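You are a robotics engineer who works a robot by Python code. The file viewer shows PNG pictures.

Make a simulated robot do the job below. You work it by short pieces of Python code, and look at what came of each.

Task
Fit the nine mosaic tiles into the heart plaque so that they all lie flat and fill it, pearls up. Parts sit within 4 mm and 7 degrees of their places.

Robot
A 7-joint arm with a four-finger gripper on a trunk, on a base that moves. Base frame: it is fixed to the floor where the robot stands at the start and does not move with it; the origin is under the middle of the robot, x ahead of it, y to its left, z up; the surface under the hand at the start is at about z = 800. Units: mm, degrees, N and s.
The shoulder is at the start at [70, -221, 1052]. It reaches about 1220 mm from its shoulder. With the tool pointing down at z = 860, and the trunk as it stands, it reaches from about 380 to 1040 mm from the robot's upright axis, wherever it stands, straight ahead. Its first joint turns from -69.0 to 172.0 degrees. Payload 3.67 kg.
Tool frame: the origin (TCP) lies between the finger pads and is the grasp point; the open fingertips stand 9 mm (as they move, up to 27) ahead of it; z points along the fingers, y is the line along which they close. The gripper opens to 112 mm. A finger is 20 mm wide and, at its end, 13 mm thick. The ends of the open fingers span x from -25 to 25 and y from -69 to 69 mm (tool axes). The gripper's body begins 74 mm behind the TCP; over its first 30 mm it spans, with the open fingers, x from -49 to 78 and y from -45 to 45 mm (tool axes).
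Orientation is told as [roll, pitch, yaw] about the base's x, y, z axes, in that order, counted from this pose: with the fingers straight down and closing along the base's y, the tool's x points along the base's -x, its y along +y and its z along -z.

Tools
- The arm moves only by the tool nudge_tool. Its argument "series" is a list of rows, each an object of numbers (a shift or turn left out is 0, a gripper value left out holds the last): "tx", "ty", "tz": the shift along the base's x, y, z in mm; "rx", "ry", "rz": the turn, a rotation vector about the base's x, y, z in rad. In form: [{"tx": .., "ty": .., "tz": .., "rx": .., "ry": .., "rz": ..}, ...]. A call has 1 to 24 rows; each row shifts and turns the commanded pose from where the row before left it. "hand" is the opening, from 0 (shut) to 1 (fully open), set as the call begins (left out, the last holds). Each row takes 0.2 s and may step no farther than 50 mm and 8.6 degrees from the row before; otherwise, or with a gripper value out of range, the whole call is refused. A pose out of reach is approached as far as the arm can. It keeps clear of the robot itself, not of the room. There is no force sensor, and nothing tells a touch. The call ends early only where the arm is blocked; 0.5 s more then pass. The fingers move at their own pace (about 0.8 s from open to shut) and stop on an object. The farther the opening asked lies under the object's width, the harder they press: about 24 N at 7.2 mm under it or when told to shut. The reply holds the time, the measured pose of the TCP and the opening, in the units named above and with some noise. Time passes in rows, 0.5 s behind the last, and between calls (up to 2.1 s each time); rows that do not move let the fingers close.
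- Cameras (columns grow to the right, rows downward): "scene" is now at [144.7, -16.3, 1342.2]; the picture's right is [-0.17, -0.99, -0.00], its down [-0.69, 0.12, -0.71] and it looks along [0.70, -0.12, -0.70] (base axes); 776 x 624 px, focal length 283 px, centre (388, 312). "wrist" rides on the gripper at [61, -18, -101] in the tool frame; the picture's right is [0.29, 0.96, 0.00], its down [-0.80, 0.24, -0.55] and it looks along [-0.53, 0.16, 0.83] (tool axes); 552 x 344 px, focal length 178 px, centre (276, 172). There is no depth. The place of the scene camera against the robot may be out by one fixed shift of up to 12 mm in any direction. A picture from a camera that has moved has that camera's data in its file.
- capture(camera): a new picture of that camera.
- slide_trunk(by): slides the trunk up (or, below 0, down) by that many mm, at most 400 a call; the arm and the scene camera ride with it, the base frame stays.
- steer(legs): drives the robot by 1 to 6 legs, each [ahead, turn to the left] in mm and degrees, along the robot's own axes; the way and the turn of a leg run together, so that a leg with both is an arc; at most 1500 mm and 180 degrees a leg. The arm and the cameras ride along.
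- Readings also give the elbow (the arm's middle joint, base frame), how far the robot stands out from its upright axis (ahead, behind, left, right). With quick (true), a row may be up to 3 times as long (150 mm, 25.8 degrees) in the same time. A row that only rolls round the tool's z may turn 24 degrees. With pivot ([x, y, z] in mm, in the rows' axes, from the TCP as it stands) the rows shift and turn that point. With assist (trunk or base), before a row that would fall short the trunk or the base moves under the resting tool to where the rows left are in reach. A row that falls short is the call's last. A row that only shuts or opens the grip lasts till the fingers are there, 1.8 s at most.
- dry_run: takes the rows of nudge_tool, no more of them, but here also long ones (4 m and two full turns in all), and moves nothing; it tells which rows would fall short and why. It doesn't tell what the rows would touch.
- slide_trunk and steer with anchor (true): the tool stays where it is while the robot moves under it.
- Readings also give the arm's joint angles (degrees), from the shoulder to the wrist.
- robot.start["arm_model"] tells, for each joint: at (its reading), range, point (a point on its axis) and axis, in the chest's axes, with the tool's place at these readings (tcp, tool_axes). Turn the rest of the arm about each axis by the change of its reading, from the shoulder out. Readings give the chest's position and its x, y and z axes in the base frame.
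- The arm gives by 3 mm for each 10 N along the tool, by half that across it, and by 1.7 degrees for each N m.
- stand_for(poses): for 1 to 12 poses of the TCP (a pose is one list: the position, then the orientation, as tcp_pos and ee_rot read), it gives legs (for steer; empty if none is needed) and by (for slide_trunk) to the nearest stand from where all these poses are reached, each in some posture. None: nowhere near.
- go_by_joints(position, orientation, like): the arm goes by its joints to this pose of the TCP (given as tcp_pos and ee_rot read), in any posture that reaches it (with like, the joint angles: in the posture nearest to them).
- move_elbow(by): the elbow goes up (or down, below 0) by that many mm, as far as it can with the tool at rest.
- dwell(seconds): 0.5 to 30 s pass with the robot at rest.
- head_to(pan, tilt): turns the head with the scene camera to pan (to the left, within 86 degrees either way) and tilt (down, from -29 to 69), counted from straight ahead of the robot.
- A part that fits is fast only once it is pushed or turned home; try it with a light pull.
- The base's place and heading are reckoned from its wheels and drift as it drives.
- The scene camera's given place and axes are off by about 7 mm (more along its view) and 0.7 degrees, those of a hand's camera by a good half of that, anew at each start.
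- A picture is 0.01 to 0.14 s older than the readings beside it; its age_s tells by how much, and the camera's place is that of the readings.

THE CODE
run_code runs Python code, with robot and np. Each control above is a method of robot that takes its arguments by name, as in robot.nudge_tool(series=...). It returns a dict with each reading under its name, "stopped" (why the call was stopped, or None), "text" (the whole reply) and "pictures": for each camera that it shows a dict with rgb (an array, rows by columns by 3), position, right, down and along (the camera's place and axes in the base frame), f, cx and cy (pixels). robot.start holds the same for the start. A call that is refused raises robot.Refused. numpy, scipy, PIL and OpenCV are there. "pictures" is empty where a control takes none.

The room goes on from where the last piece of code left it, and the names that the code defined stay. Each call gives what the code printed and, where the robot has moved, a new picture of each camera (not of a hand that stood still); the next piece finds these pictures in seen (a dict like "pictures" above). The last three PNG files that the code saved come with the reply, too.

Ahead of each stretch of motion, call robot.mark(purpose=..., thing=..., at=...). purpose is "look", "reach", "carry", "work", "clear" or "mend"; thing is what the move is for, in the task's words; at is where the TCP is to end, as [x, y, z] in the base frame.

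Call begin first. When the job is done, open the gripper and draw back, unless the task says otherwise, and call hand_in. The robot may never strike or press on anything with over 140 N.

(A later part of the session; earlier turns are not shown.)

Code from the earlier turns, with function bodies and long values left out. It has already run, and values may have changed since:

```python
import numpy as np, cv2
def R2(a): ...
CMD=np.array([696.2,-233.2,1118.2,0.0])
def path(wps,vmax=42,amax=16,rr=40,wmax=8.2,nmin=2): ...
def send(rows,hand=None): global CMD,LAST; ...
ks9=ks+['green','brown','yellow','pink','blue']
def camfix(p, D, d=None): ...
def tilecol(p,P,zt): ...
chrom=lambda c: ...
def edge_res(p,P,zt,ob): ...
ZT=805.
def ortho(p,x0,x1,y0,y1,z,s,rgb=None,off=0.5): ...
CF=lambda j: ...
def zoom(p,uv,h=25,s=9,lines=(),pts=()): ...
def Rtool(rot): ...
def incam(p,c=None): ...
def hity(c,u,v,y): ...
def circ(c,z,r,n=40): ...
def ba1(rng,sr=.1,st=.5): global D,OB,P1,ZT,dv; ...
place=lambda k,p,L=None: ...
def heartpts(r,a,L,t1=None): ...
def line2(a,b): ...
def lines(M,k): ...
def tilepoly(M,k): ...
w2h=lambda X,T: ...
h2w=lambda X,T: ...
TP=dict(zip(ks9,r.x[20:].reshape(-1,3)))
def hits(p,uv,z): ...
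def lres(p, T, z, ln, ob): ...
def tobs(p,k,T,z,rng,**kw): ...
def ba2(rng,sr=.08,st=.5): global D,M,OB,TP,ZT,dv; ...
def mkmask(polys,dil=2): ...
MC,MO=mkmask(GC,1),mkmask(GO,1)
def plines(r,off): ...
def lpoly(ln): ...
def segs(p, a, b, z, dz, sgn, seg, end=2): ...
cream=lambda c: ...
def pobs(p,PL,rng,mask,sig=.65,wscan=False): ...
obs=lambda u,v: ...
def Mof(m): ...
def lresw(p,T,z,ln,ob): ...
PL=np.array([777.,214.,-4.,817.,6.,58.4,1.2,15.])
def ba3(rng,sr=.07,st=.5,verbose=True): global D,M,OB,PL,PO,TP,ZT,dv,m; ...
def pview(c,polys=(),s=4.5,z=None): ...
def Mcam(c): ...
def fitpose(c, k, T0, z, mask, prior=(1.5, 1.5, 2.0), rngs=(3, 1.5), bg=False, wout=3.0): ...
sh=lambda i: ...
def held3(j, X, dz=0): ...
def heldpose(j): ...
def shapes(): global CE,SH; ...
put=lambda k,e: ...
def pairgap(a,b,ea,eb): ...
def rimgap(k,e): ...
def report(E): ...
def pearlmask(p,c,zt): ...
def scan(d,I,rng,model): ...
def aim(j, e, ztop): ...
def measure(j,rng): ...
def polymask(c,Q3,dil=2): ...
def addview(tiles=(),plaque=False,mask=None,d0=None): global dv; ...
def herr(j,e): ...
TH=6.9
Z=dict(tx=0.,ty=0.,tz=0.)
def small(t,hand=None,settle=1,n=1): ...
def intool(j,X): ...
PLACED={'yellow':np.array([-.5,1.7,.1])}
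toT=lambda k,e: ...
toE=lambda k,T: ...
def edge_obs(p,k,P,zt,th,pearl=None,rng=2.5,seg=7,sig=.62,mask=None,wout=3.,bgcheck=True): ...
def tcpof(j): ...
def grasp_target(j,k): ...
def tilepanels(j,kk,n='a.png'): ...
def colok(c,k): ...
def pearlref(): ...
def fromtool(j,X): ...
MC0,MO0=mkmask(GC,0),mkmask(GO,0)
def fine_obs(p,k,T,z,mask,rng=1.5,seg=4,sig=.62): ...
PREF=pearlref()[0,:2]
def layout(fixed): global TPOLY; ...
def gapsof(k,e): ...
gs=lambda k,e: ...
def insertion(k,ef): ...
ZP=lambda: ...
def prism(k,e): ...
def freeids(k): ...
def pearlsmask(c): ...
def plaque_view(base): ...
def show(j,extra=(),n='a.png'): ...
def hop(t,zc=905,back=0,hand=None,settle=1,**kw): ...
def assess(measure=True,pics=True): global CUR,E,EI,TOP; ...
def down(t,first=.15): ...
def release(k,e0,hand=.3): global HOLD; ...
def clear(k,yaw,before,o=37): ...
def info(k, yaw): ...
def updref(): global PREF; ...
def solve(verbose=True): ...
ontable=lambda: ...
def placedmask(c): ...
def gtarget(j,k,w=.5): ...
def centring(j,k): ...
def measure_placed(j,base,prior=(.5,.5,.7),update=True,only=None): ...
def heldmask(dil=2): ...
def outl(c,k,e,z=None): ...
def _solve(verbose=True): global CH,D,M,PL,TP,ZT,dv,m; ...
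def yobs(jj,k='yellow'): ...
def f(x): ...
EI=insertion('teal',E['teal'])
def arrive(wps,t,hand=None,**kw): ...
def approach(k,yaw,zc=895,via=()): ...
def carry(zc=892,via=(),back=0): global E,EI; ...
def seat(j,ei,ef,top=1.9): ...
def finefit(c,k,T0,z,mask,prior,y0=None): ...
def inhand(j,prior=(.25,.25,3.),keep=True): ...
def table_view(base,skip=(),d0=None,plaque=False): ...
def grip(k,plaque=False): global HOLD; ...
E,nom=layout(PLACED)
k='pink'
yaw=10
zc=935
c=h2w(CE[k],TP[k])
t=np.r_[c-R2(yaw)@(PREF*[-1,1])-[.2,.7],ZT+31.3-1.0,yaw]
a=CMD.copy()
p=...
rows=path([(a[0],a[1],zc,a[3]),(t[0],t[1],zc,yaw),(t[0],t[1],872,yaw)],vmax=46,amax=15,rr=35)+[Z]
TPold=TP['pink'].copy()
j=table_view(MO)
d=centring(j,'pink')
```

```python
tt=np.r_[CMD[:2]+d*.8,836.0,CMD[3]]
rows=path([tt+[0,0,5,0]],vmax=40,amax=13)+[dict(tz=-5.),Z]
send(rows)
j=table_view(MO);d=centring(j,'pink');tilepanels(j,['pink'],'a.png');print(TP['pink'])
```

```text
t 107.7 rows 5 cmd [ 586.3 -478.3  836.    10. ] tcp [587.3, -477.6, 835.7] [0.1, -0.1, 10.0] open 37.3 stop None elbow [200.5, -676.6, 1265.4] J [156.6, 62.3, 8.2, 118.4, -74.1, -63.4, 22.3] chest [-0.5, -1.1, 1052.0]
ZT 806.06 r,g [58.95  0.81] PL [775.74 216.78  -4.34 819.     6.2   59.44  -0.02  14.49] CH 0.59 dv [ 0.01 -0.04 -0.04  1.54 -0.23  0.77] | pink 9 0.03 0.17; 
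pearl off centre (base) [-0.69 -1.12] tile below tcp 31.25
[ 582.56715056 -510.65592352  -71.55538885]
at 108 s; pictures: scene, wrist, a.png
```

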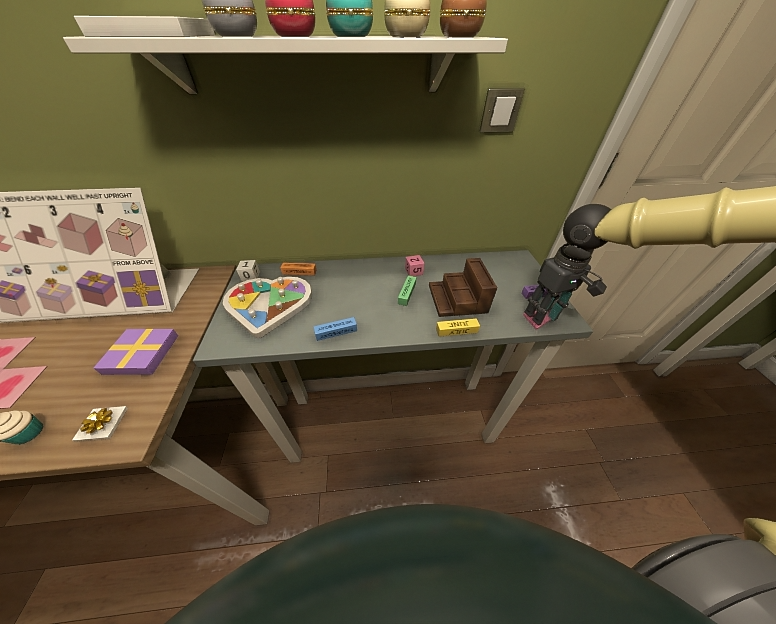

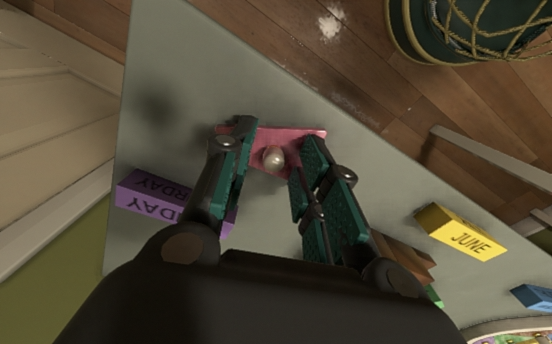

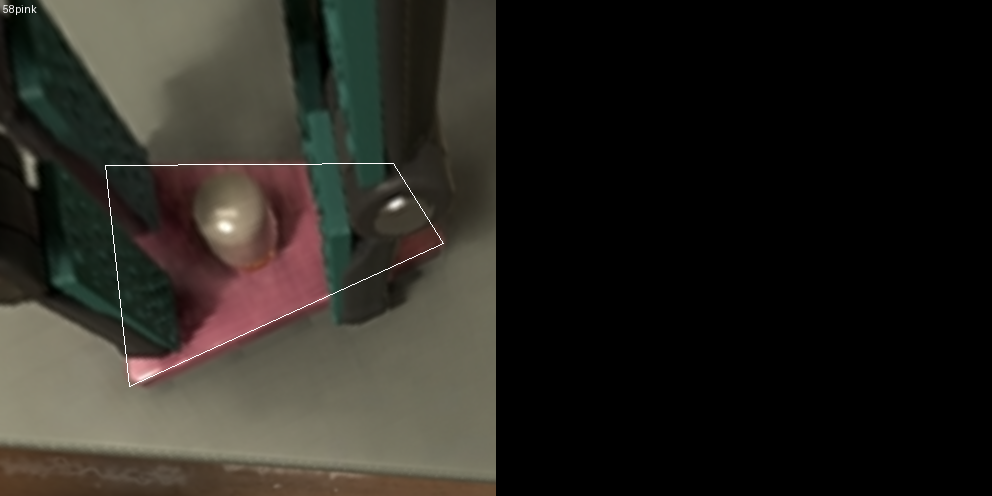

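```python
small(CMD+[d[0]*.8,d[1]*.8,0.3,0],settle=2)
j=table_view(MO);d=centring(j,'pink')
if np.linalg.norm(d)<1.0:
    j=grip('pink')
```

```text
t 108.5 rows 3 cmd [ 585.7 -479.2  836.3   10. ] tcp [586.6, -478.7, 836.8] [0.1, -0.1, 10.0] open 37.3 stop None elbow [195.2, -676.4, 1262.9] J [157.0, 62.4, 7.9, 118.4, -74.1, -63.5, 22.2] chest [-0.5, -1.2, 1052.0]
ZT 806.05 r,g [58.91  0.79] PL [775.75 216.77  -4.35 819.     6.2   59.44  -0.02  14.48] CH 0.59 dv [-0.01 -0.02 -0.01  0.16 -0.71  0.4 ] | pink 9 0.01 0.21; 
pearl off centre (base) [ 0.12 -0.56] tile below tcp 31.79
t 109.3 rows 1 cmd [ 585.7 -479.2  836.3   10. ] tcp [586.9, -478.3, 837.3] [0.1, -0.1, 10.0] open 12.0 stop None elbow [199.9, -682.1, 1263.1] J [156.9, 62.3, 8.0, 118.4, -74.0, -63.6, 22.2] chest [-0.5, -1.2, 1052.0]
ZT 806.05 r,g [58.91  0.79] PL [775.75 216.77  -4.35 819.     6.2   59.44  -0.02  14.48] CH 0.59 dv [0. 0. 0. 0. 0. 0.] | 
in hand {'n': 33, 'ids': [100, 101, 106, 107], 'rms': 0.15, 'sd': array([0.07, 0.07, 0.12]), 'd': array([ 0.01, -0.3 , -0.02])} tool xy [ 1.36 -1.31 31.75] turned -0.02
in hand {'n': 33, 'ids': [100, 101, 106, 107], 'rms': 0.16, 'sd': array([0.07, 0.07, 0.12]), 'd': array([ 0.01, -0.3 , -0.  ])} tool xy [ 1.35 -1.32 31.75] turned -0.02
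camera moved [ 0.14  1.01 -0.  ] [ 1.3095667  -1.01403322]
at 109 s; pictures: scene, wrist, a.png
```

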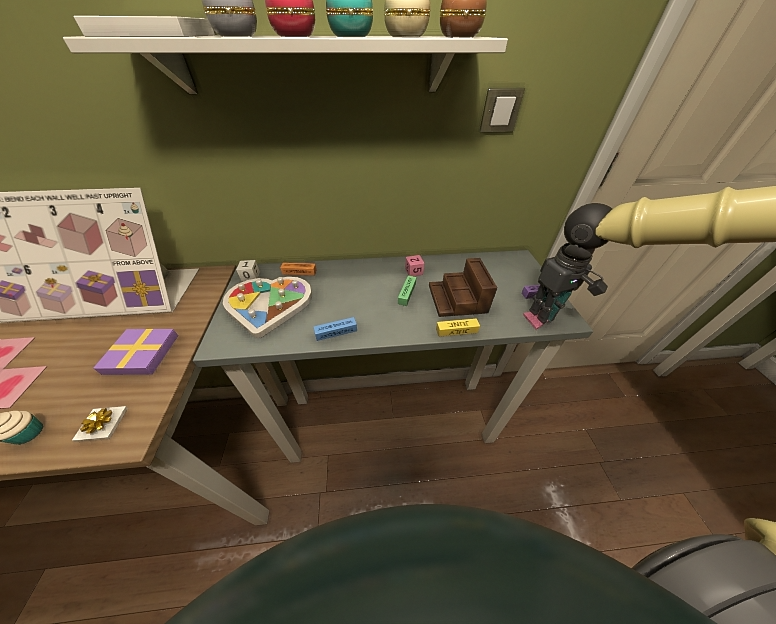

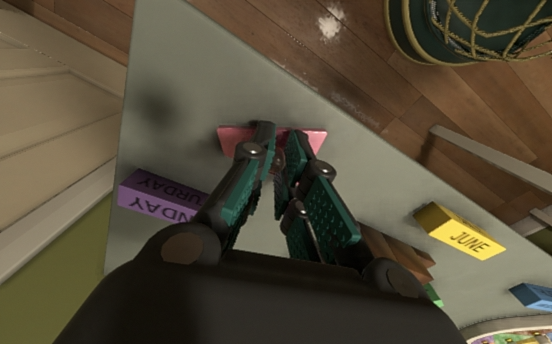

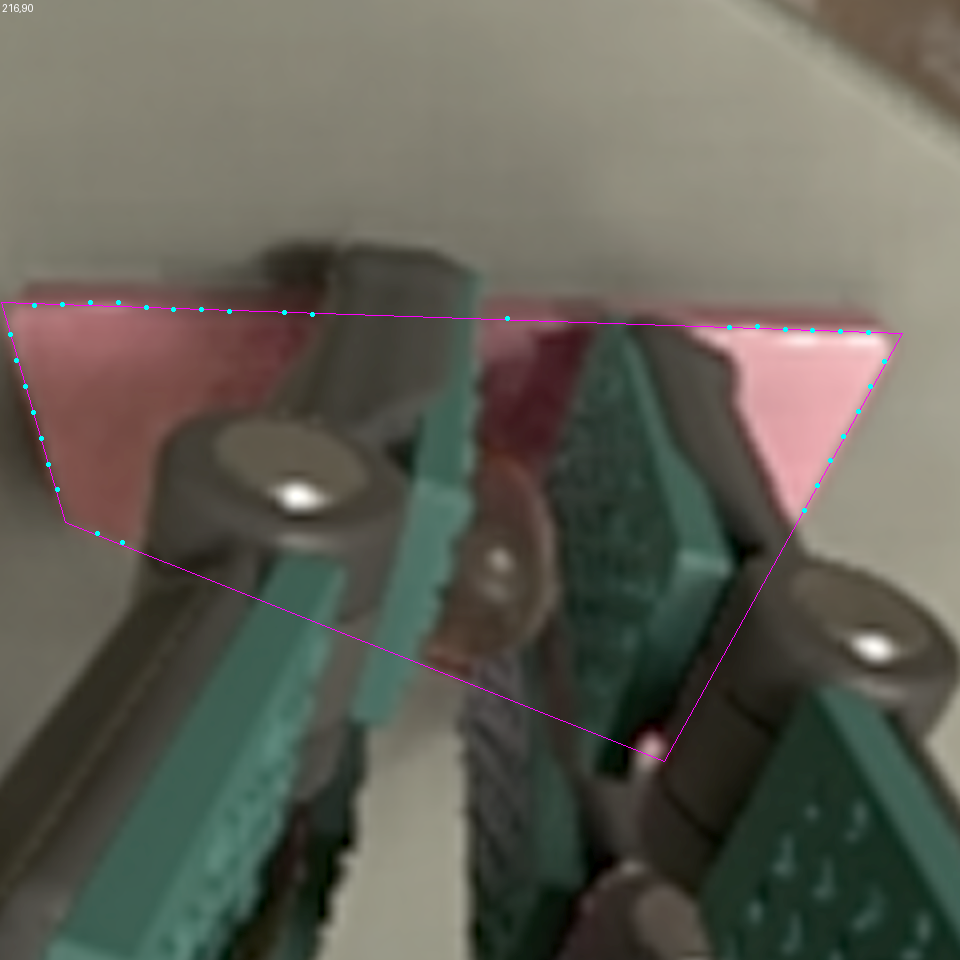

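```python
BIAS=np.array([-1.8,.8,1.7])
t,w=carry(zc=940)
print(w)
arrive(w,t,vmax=46,amax=15,rr=30)
j=assess()
```

```text
target [748.3 231.9 859.2  77.3] {'teal': [1.53, 1.67], 'yellow': [2.06, 2.65], 'blue': [1.52, 1.63], 'green': [1.68, 1.95], 'brown': [2.24, 2.31]}
[(np.float64(585.72236041745), np.float64(-479.20101291733573), 940, np.float64(12.690416781569338)), (np.float64(748.2523583919859), np.float64(231.90345027847997), 940, np.float64(75.24260695305645))]
t 114.6 rows 24 cmd [748.3 231.9 859.2  77.3] tcp [747.4, 233.4, 858.9] [0.0, 0.0, 77.5] open 12.0 stop None elbow [541.5, -160.4, 1267.1] J [116.6, -3.3, 56.4, 79.5, -53.9, -64.9, -11.1] chest [-0.6, 1.4, 1052.7]
t 114.9 rows 1 cmd [748.3 231.9 859.2  77.3] tcp [747.7, 232.4, 859.7] [0.0, 0.0, 77.5] open 12.0 stop None elbow [542.9, -162.0, 1263.0] J [116.6, -3.3, 56.4, 79.5, -53.9, -64.8, -11.2] chest [-0.5, 1.3, 1052.7]
ZT 806.06 r,g [58.91  0.79] PL [775.75 216.81  -4.35 818.98   6.2   59.45  -0.03  14.48] CH 0.59 dv [-0.03 -0.01 -0.02 -0.61 -1.13  0.39] | 1 42 -0.0 0.06; 
  placed brown [ 0.94 -1.83  0.14] change [ 0.02 -0.25 -0.1 ] n 3 [100] rms 0.09
in hand {'n': 33, 'ids': [100, 101, 106, 107], 'rms': 0.15, 'sd': array([0.07, 0.07, 0.12]), 'd': array([ 0. , -0.3, -0. ])} tool xy [ 1.38 -1.29 31.75] turned -0.02
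pink offset [-1.38  0.14  0.24] wanted [-0.36 -0.16 -0.02] top above rim 9.25
in hand {'n': 28, 'ids': [100, 101, 106], 'rms': 0.12, 'sd': array([0.07, 0.07, 0.12]), 'd': array([ 0.13, -0.31, -0.07])} tool xy [ 1.26 -1.31 31.75] turned -0.09
now [-1.38  0.14  0.24] {'teal': [2.34, 2.59], 'yellow': [1.91, 2.8], 'blue': [0.45, 0.57], 'green': [2.29, 2.32], 'brown': [2.83, 2.86]}
insert [-0.36 -0.22  0.02] {'teal': [1.53, 1.68], 'yellow': [2.08, 2.7], 'blue': [1.53, 1.62], 'green': [1.68, 1.91], 'brown': [2.48, 2.51]}
final [-0.36 -0.16 -0.02] {'teal': [1.54, 1.67], 'yellow': [2.05, 2.61], 'blue': [1.49, 1.63], 'green': [1.7, 1.99], 'brown': [2.56, 2.61]}
tool error [-2.87  1.33  0.82]
at 115 s; pictures: scene, wrist, b.png, a.png
```

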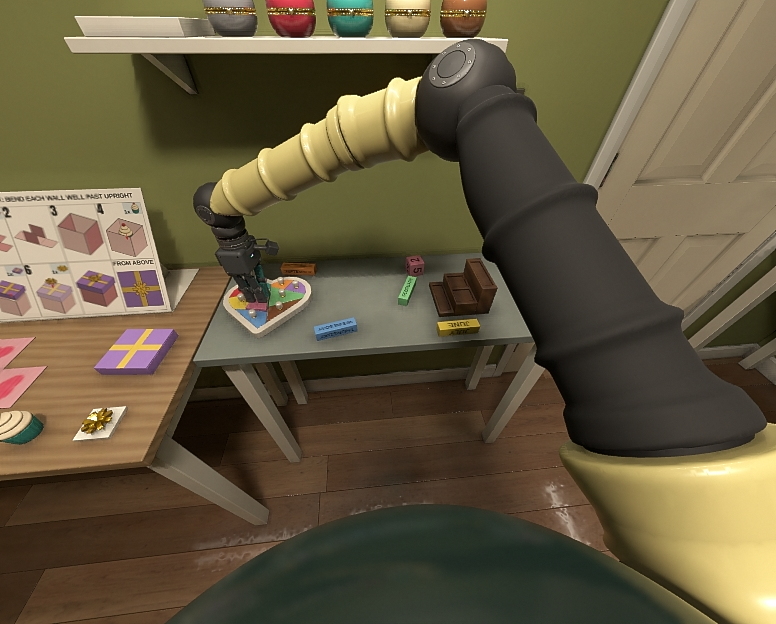

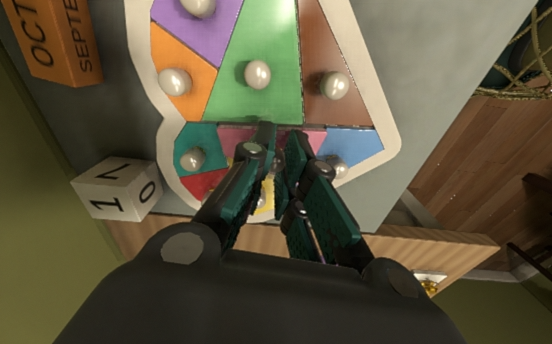

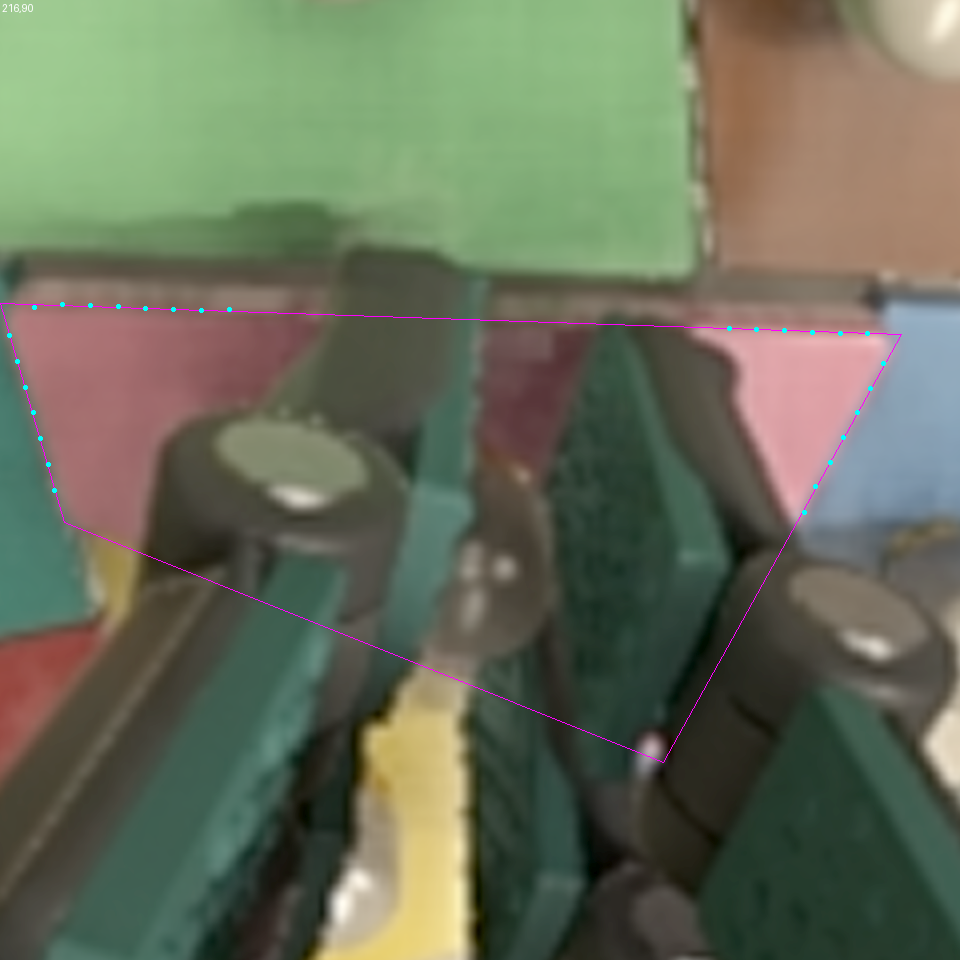

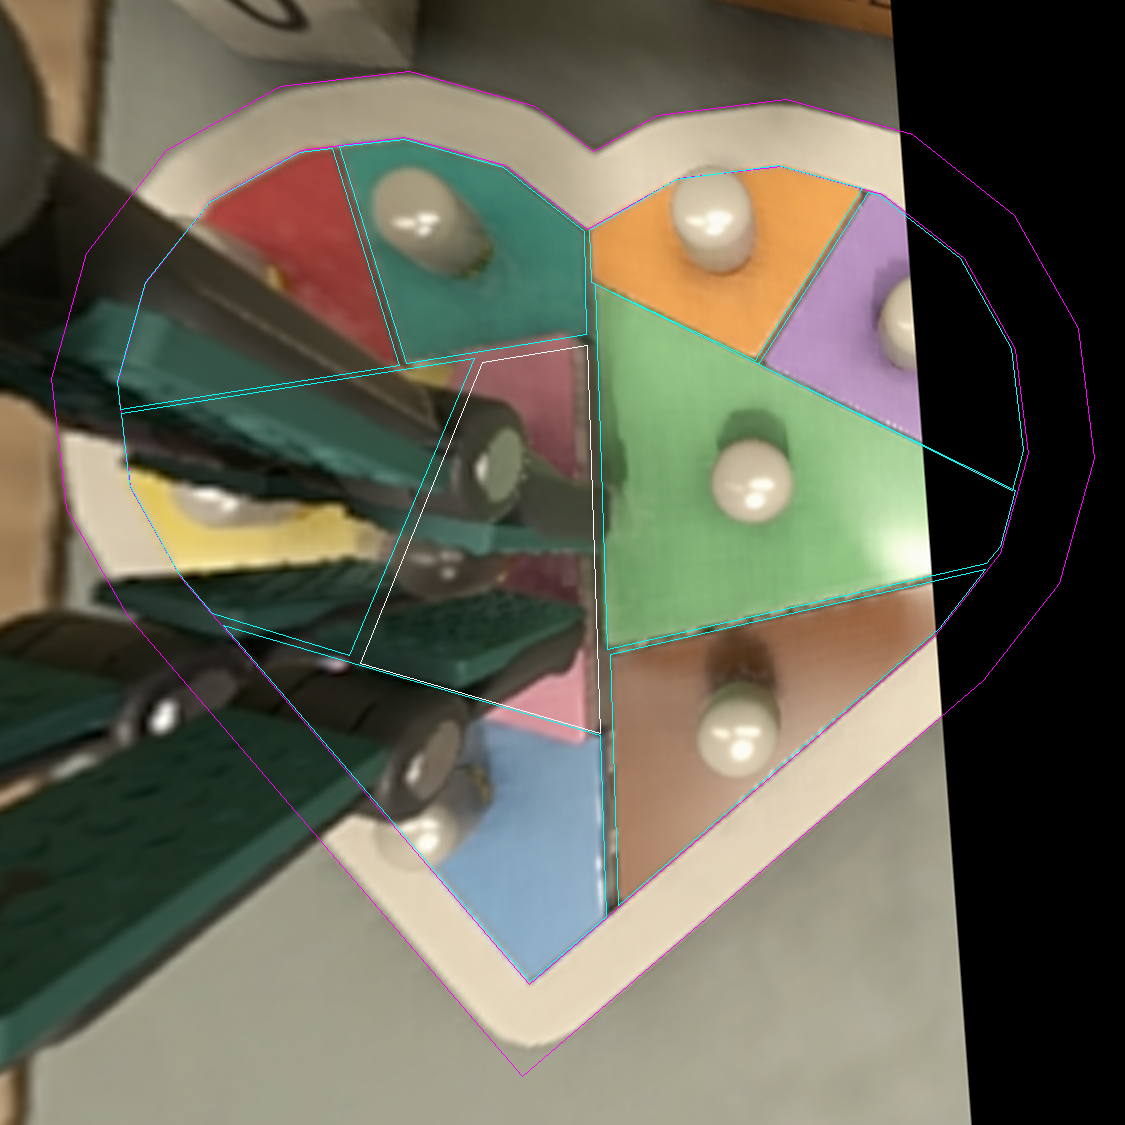

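```python
tt=aim(j,EI+[.2,0,0],PL[3]+TH+1.7);print(tt-CMD)
small(tt,settle=2)
j=assess()
```

```text
[ 1.20072716 -0.45325209 -0.64705233 -0.22014717]
t 115.6 rows 3 cmd [749.5 231.5 858.5  77. ] tcp [747.9, 233.0, 859.5] [0.0, 0.0, 77.5] open 12.0 stop None elbow [543.7, -160.4, 1263.6] J [116.5, -3.3, 56.4, 79.3, -53.9, -64.9, -11.3] chest [-0.6, 1.3, 1052.7]
ZT 806.07 r,g [58.92  0.79] PL [775.76 216.84  -4.35 818.98   6.2   59.45  -0.03  14.47] CH 0.58 dv [ 0.01 -0.   -0.08 -0.58 -0.44 -0.22] | 1 42 -0.0 0.07; 
  placed brown [ 0.93 -1.79 -0.08] change [-0.    0.03 -0.22] n 4 [100] rms 0.38
in hand {'n': 33, 'ids': [100, 101, 106, 107], 'rms': 0.15, 'sd': array([0.07, 0.07, 0.12]), 'd': array([ 0. , -0.3,  0. ])} tool xy [ 1.4  -1.27 31.74] turned -0.02
pink offset [-0.12 -0.08  0.24] wanted [-0.36 -0.16 -0.03] top above rim 8.72
in hand {'n': 29, 'ids': [100, 101, 106, 107], 'rms': 0.12, 'sd': array([0.07, 0.07, 0.12]), 'd': array([ 0.11, -0.25,  0.07])} tool xy [ 1.28 -1.23 31.74] turned 0.05
now [-0.12 -0.08  0.24] {'teal': [1.17, 1.41], 'yellow': [1.73, 2.62], 'blue': [1.74, 1.86], 'green': [1.94, 1.96], 'brown': [2.43, 2.52]}
insert [-0.36 -0.22  0.02] {'teal': [1.53, 1.68], 'yellow': [2.08, 2.7], 'blue': [1.53, 1.63], 'green': [1.68, 1.91], 'brown': [2.47, 2.5]}
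final [-0.36 -0.16 -0.03] {'teal': [1.54, 1.67], 'yellow': [2.05, 2.61], 'blue': [1.49, 1.63], 'green': [1.7, 2.0], 'brown': [2.57, 2.58]}
tool error [-2.77  1.52  0.93]
at 116 s; pictures: scene, wrist, b.png, a.png
```

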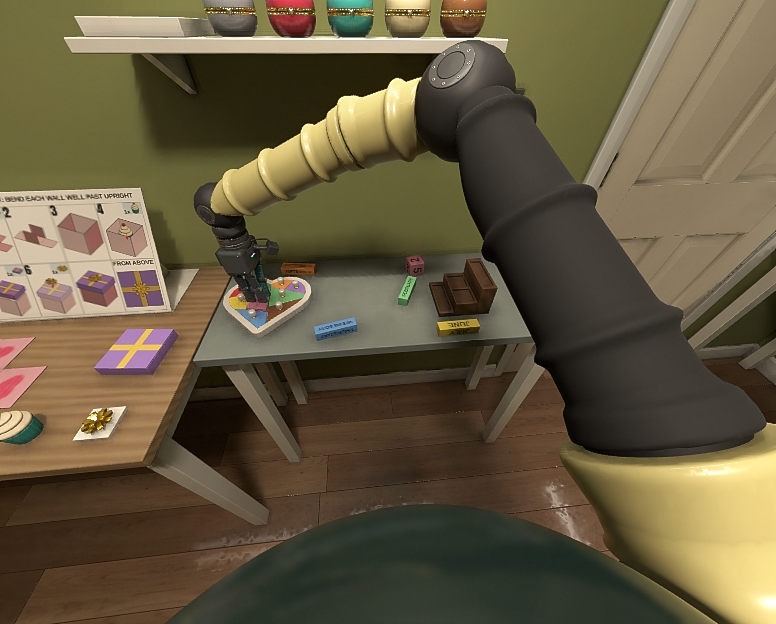

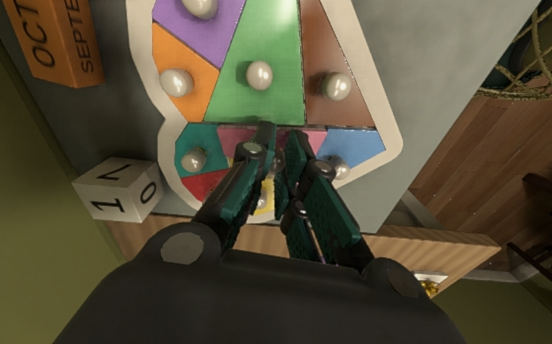

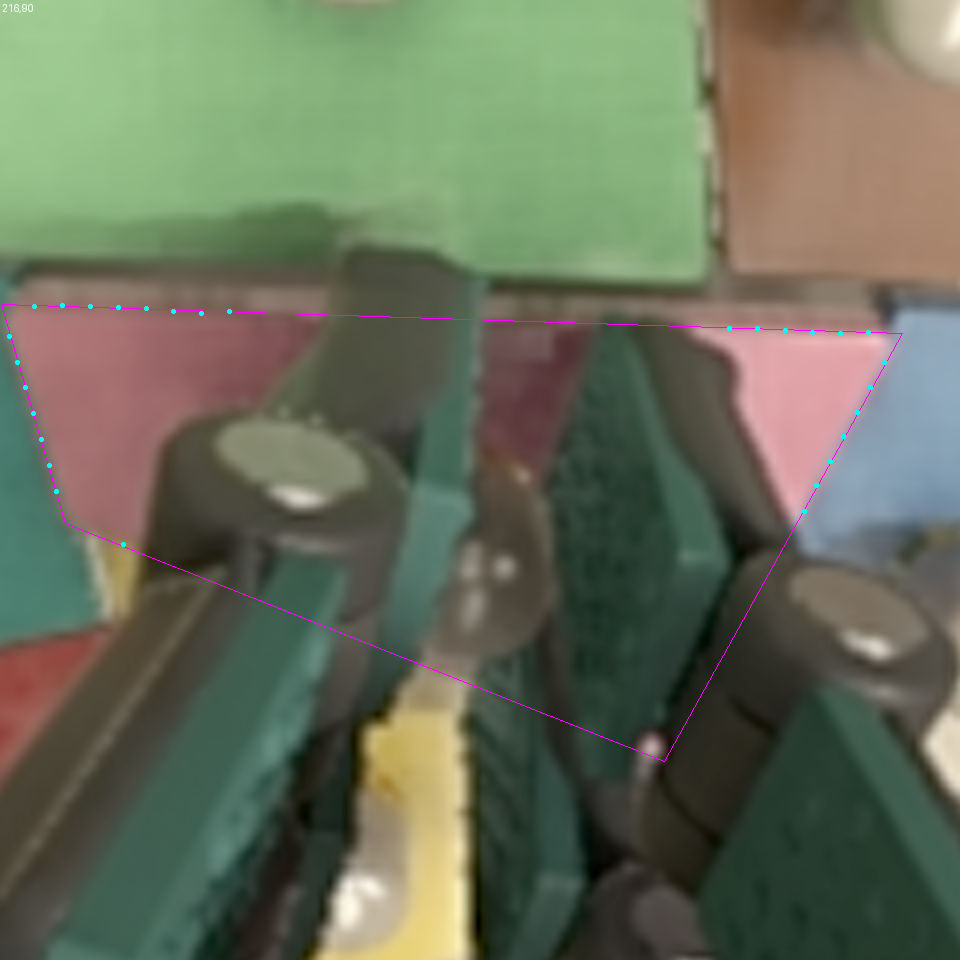

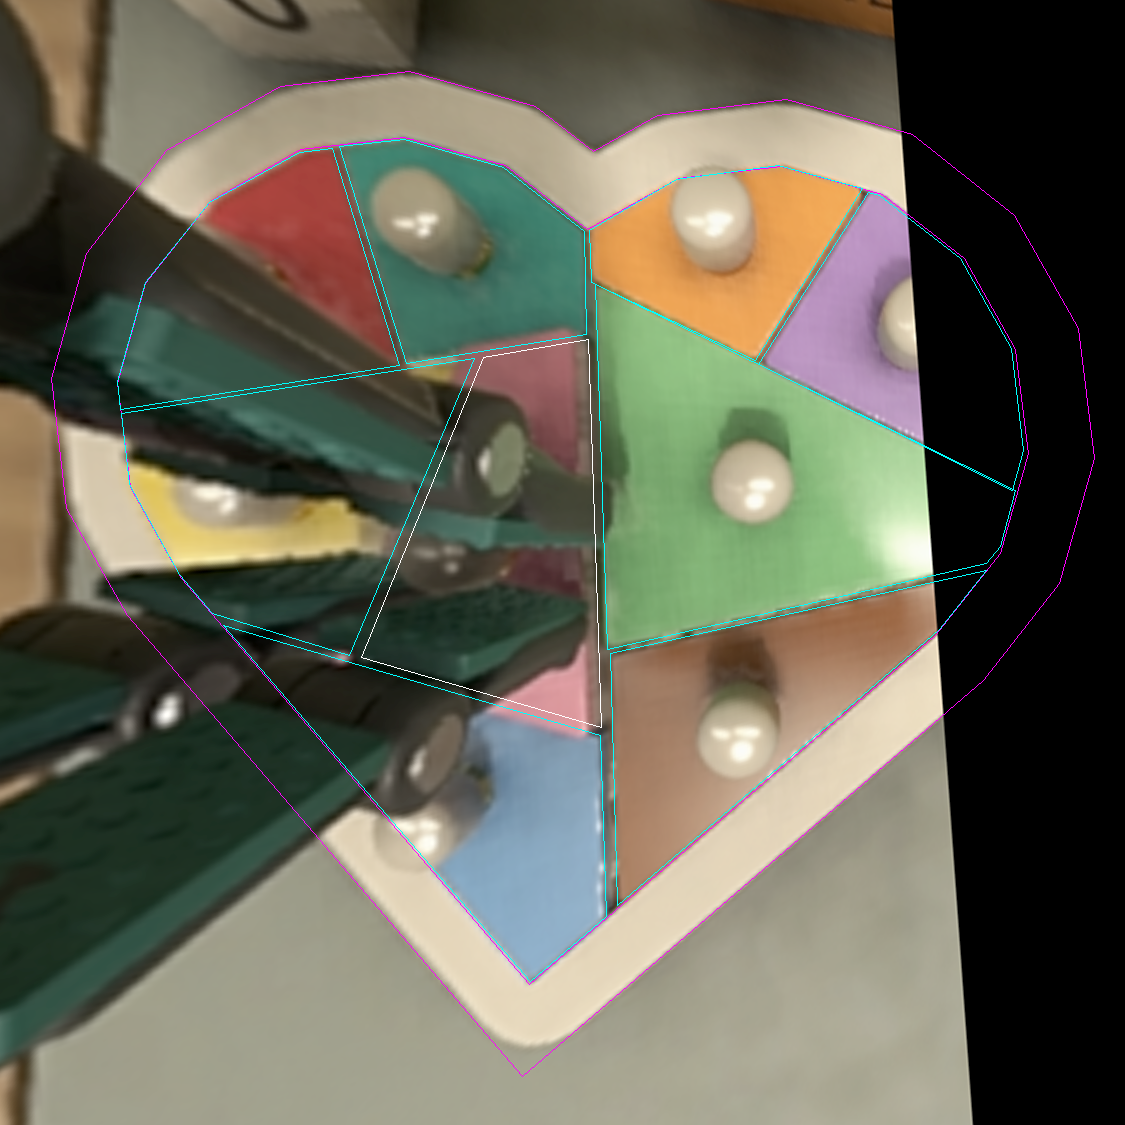

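```python
tt=aim(j,np.r_[-.15,-.2,CUR[2]],PL[3]+1.1);print(tt-CMD)
down(tt)
j=assess()
```

```text
[-0.04255359 -0.11837641 -7.62062154  0.        ]
t 116.5 rows 4 cmd [749.4 231.3 850.9  77. ] tcp [748.5, 232.4, 852.2] [0.0, 0.0, 77.5] open 12.0 stop None elbow [542.5, -160.9, 1262.3] J [116.2, -3.5, 56.0, 79.4, -54.1, -64.3, -11.2] chest [-0.5, 1.3, 1052.7]
ZT 806.09 r,g [58.91  0.79] PL [775.76 216.85  -4.35 819.01   6.2   59.46  -0.04  14.47] CH 0.58 dv [-0.01  0.06  0.02 -0.08 -0.37 -0.51] | 1 44 0.0 0.1; 
  placed brown [ 0.93 -1.77  0.35] change [-0.    0.02  0.42] n 5 [100] rms 0.51
in hand {'n': 33, 'ids': [100, 101, 106, 107], 'rms': 0.16, 'sd': array([0.07, 0.07, 0.12]), 'd': array([ 0.01, -0.31,  0.  ])} tool xy [ 1.41 -1.25 31.71] turned -0.01
pink offset [-0.5   0.08  0.23] wanted [-0.36 -0.15 -0.03] top above rim 1.64
in hand {'n': 18, 'ids': [100, 101], 'rms': 0.15, 'sd': array([0.11, 0.09, 0.19]), 'd': array([0.25, 0.22, 0.56])} tool xy [ 1.09 -0.77 31.71] turned 0.55
now [-0.5   0.08  0.23] {'teal': [1.51, 1.75], 'yellow': [1.7, 2.59], 'blue': [1.33, 1.44], 'green': [2.14, 2.16], 'brown': [2.6, 2.64]}
insert [-0.36 -0.22  0.02] {'teal': [1.53, 1.68], 'yellow': [2.08, 2.69], 'blue': [1.53, 1.63], 'green': [1.68, 1.92], 'brown': [2.39, 2.48]}
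final [-0.36 -0.15 -0.03] {'teal': [1.54, 1.67], 'yellow': [2.05, 2.6], 'blue': [1.48, 1.63], 'green': [1.7, 2.01], 'brown': [2.47, 2.58]}
tool error [-3.12  1.85  1.47]
at 117 s; pictures: scene, wrist, b.png, a.png
```

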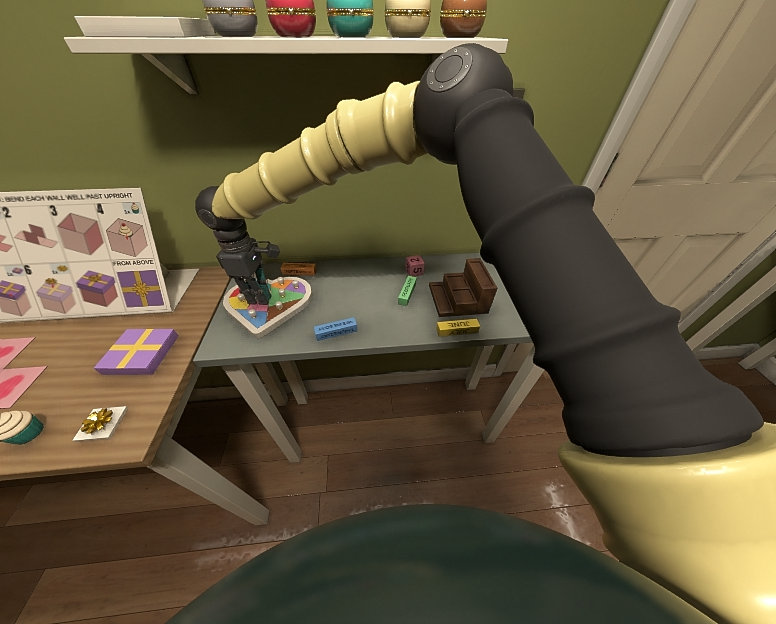

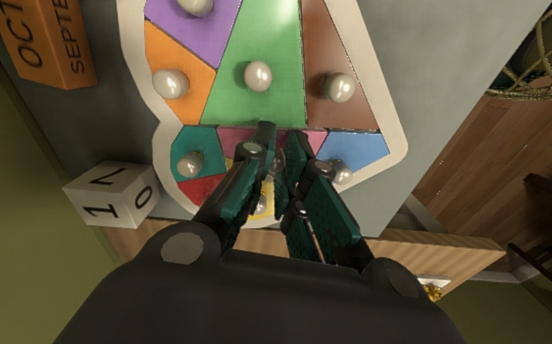

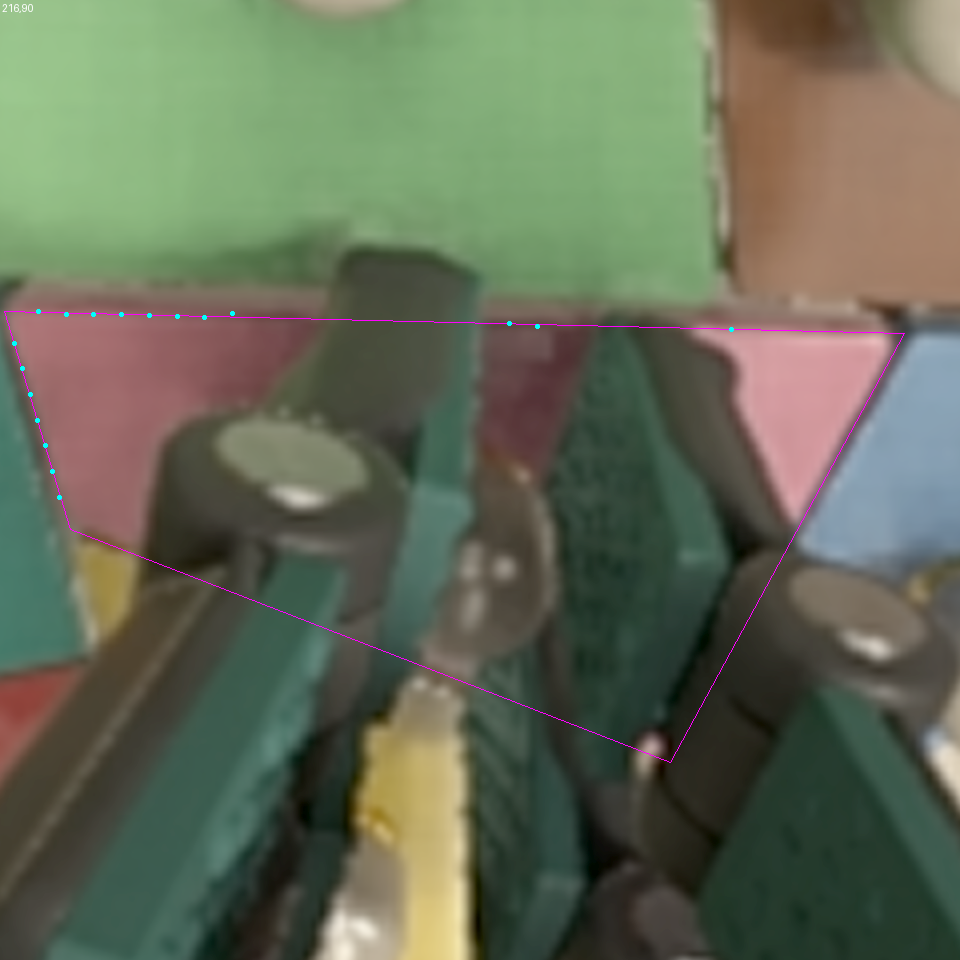

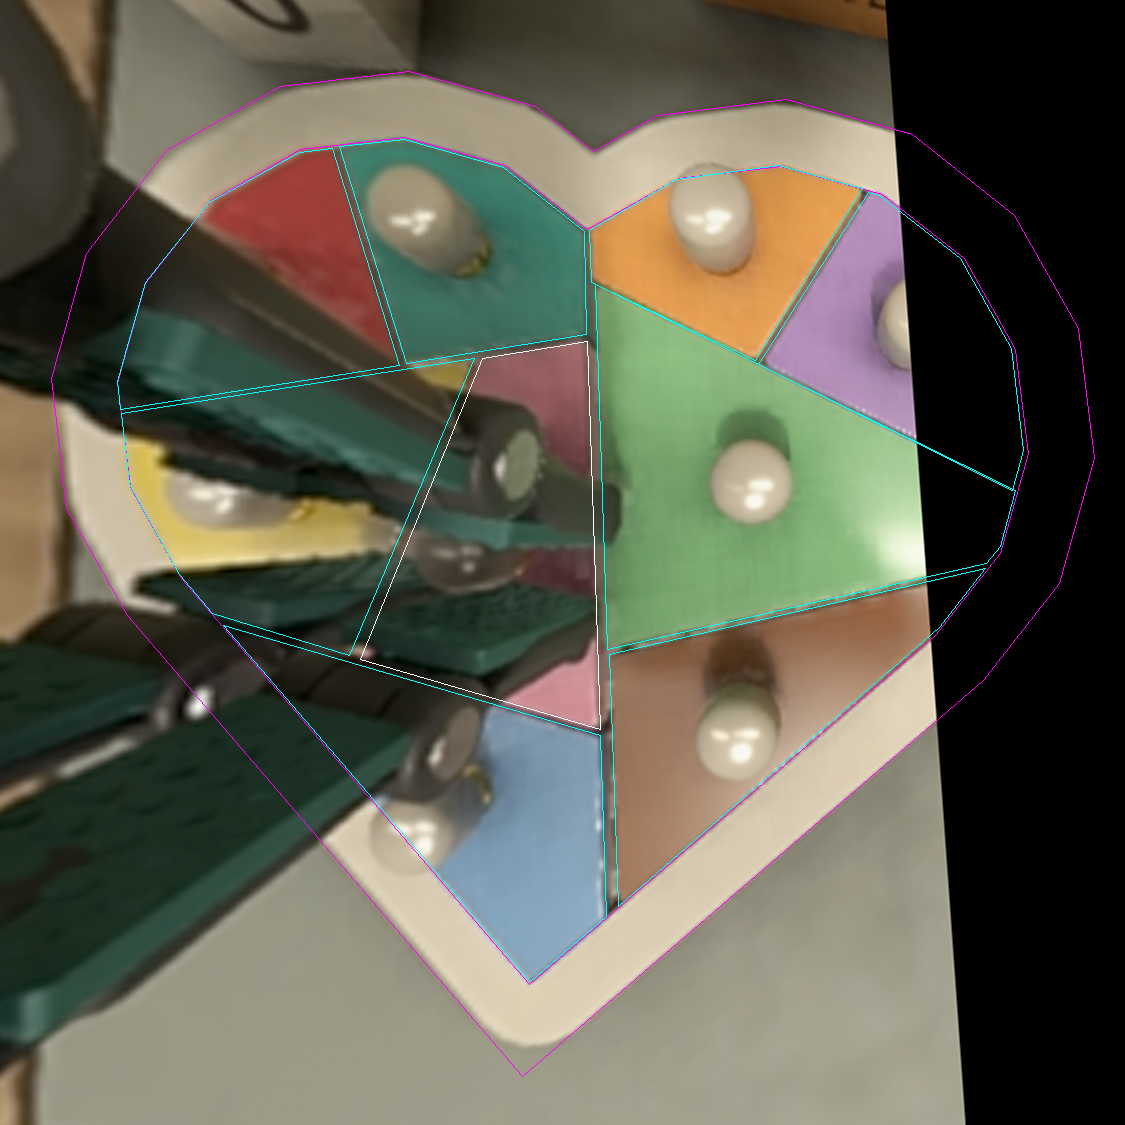

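```python
j=release('pink',CUR,hand=.33)
measure_placed(j,MO0,only=['pink'])
show(j)
cf=CF(j)
W=np.concatenate([h2w(put(k,PLACED[k]),PL[:3]) for k in ks9])
def projc(c,P):
    q=P-c['position'];return np.c_[c['cx']+c['f']*(q@c['right'])/(q@c['along']),c['cy']+c['f']*(q@c['down'])/(q@c['along'])]
import itertools
from matplotlib.path import Path
```

```text
t 117.1 rows 1 cmd [749.4 231.3 850.9  77. ] tcp [748.6, 233.0, 853.1] [0.0, 0.1, 77.1] open 37.1 stop None elbow [542.5, -160.9, 1262.3] J [116.2, -3.5, 56.0, 79.4, -53.9, -64.3, -10.9] chest [-0.6, 1.3, 1052.7]
ZT 806.11 r,g [58.92  0.79] PL [775.73 216.87  -4.35 819.03   6.2   59.46  -0.04  14.46] CH 0.58 dv [ 0.07 -0.13  0.03  1.07 -0.76 -0.99] | 1 42 0.0 0.08; 
Traceback (most recent call last):
  File "code84", line 9, in <module>
    from matplotlib.path import Path
ModuleNotFoundError: No module named 'matplotlib'
at 117 s; pictures: scene, wrist, a.png
```

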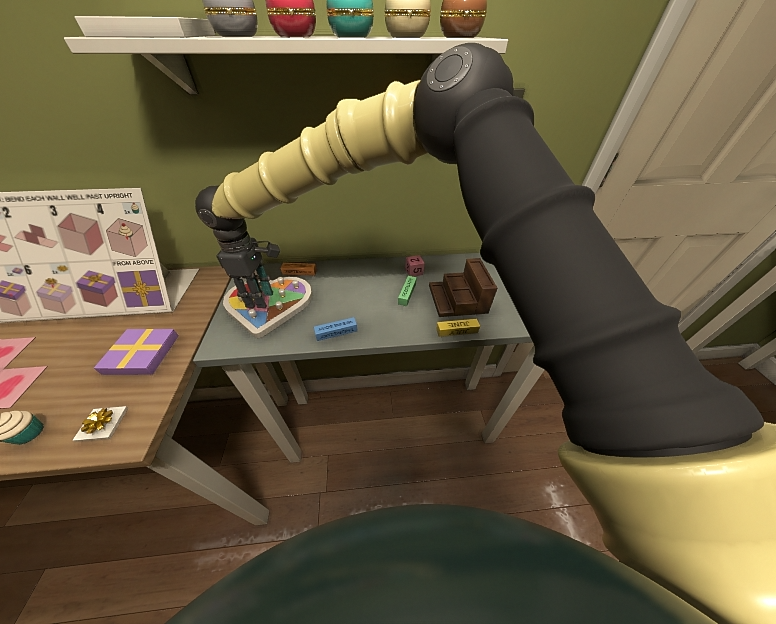

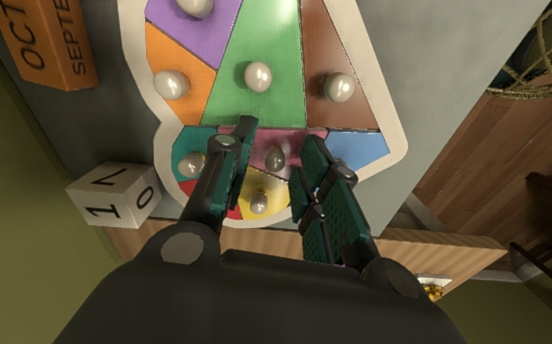

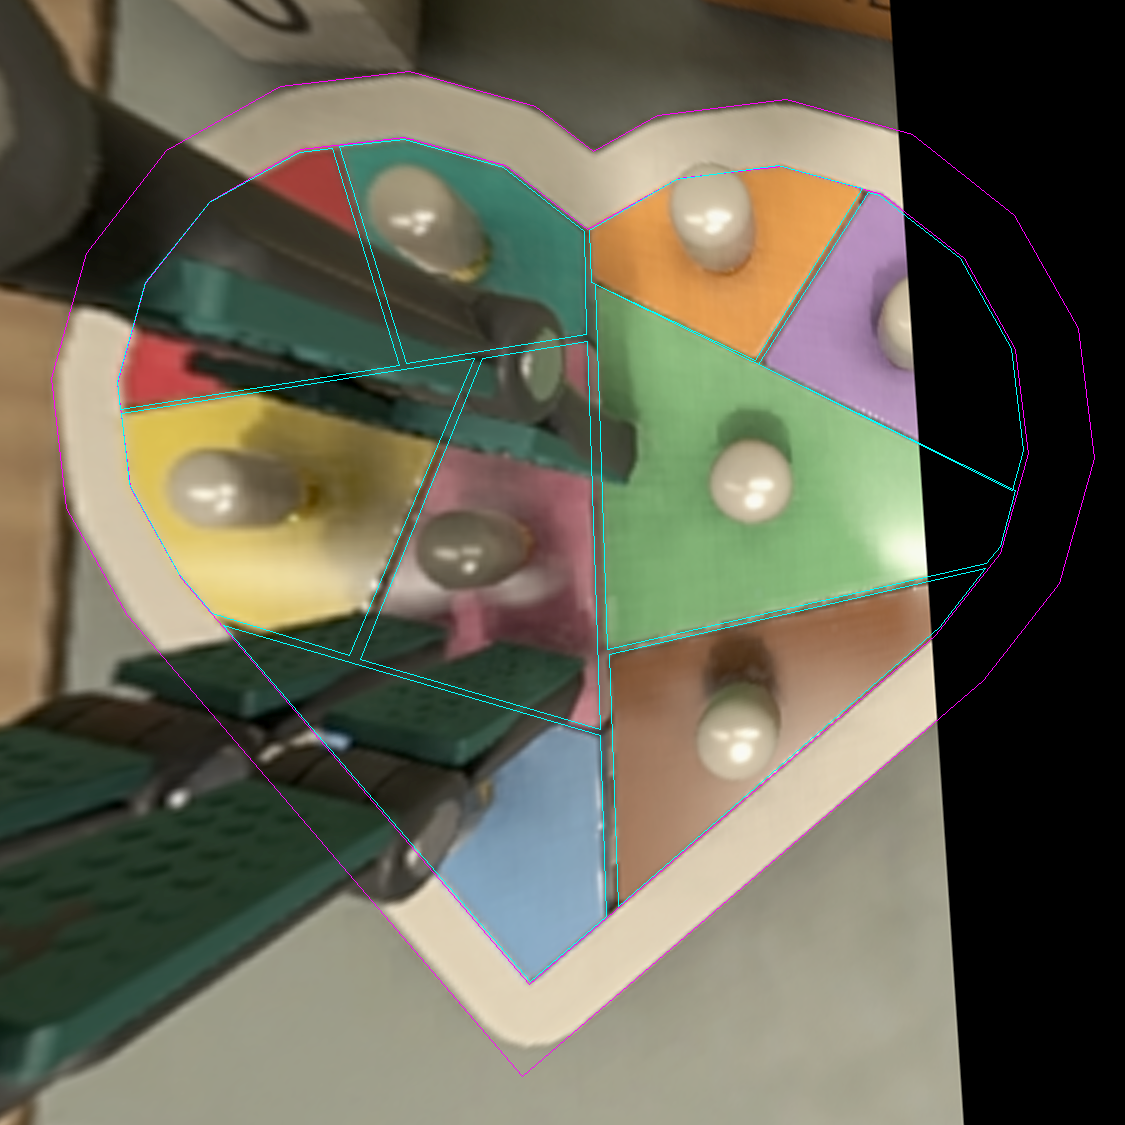

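```python
print(MO.shape,MO.dtype,MO.mean(),MO0.mean())
pts=[]
for k in ks9:
    P=h2w(put(k,PLACED[k]),PL[:3]);c=P.mean(0)
    pts+= [P,(P+c)/2,(P+np.roll(P,1,0))/2,c[None]]
pts=np.concatenate(pts);pts=np.c_[pts,np.full(len(pts),819.3)]
res=[]
for dx in range(-160,21,20):
  for dy in range(-120,81,20):
    for dz in (90,110,130):
        c=dict(cf);c['position']=cf['position']+[dx,dy,dz]
        u=projc(c,pts);ok=(u[:,0]>3)&(u[:,0]<548)&(u[:,1]>3)&(u[:,1]<340)
        ui=np.clip(np.round(u).astype(int),[0,0],[551,343]);ok&=~MO0[ui[:,1],ui[:,0]].astype(bool)
        res.append((ok.mean(),dx,dy,dz))
res.sort(key=lambda r:-r[0]+2e-4*np.linalg.norm(r[1:]))
for r_ in res[:15]:print(r_)
print([r_ for r_ in res if r_[1]==0 and r_[2]==0])
```

```text
(344, 552) uint8 0.242827350859454 0.23614446410515672
(np.float64(1.0), -160, -20, 90)
(np.float64(1.0), -160, -20, 110)
(np.float64(0.9871794871794872), -140, -20, 90)
(np.float64(0.9935897435897436), -160, -20, 130)
(np.float64(0.9871794871794872), -140, -20, 110)
(np.float64(0.9871794871794872), -160, -40, 110)
(np.float64(0.9871794871794872), -160, -40, 130)
(np.float64(0.9807692307692307), -140, -20, 130)
(np.float64(0.9743589743589743), -160, -40, 90)
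(np.float64(0.9615384615384616), -140, -40, 110)
(np.float64(0.9615384615384616), -140, -40, 130)
(np.float64(0.9551282051282052), -140, -40, 90)
(np.float64(0.9615384615384616), -160, -60, 130)
(np.float64(0.9551282051282052), -160, -60, 90)
(np.float64(0.9487179487179487), -160, -80, 90)
[(np.float64(0.8461538461538461), 0, 0, 130), (np.float64(0.7884615384615384), 0, 0, 110), (np.float64(0.75), 0, 0, 90)]
at 117 s; pictures: none, as the robot has not moved
```

```python
a=CMD.copy();tt=a+[-160,-20,100,0]
robot.mark(purpose='clear',thing='heart plaque',at=[float(v) for v in tt[:3]])
rows=path([a+[0,0,75,0],tt],vmax=42,amax=14,rr=30)+[Z]
send(rows)
j=plaque_view(MO0)
measure_placed(j,MO0)
show(j)
for k in ks9:print(k,np.round(PLACED[k],2))
```

```text
t 119.6 rows 10 cmd [589.4 211.3 950.9  77. ] tcp [587.8, 212.7, 950.4] [0.0, 0.1, 77.1] open 37.1 stop None elbow [476.8, -209.8, 1376.0] J [130.5, 2.1, 61.6, 102.0, -50.3, -62.1, 1.9] chest [-0.6, 1.4, 1052.2]
ZT 806.1 r,g [58.92  0.79] PL [775.73 216.86  -4.35 819.03   6.2   59.46  -0.04  14.46] CH 0.58 dv [-0.04  0.01 -0.13 -0.    0.19  0.54] | 1 36 0.02 0.15; 
teal [ 0.4   0.43 -0.35]
red [ 0.34  1.18 -0.36]
orange [0.78 0.05 0.76]
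purple [ 0.54 -0.27  0.09]
green [ 1.08 -1.07  0.22]
brown [ 0.93 -1.77  0.35]
yellow [ 0.02  1.4  -0.48]
pink [-0.5   0.08  0.23]
blue [-1.12 -0.07  0.12]
at 120 s; pictures: scene, wrist, a.png
```

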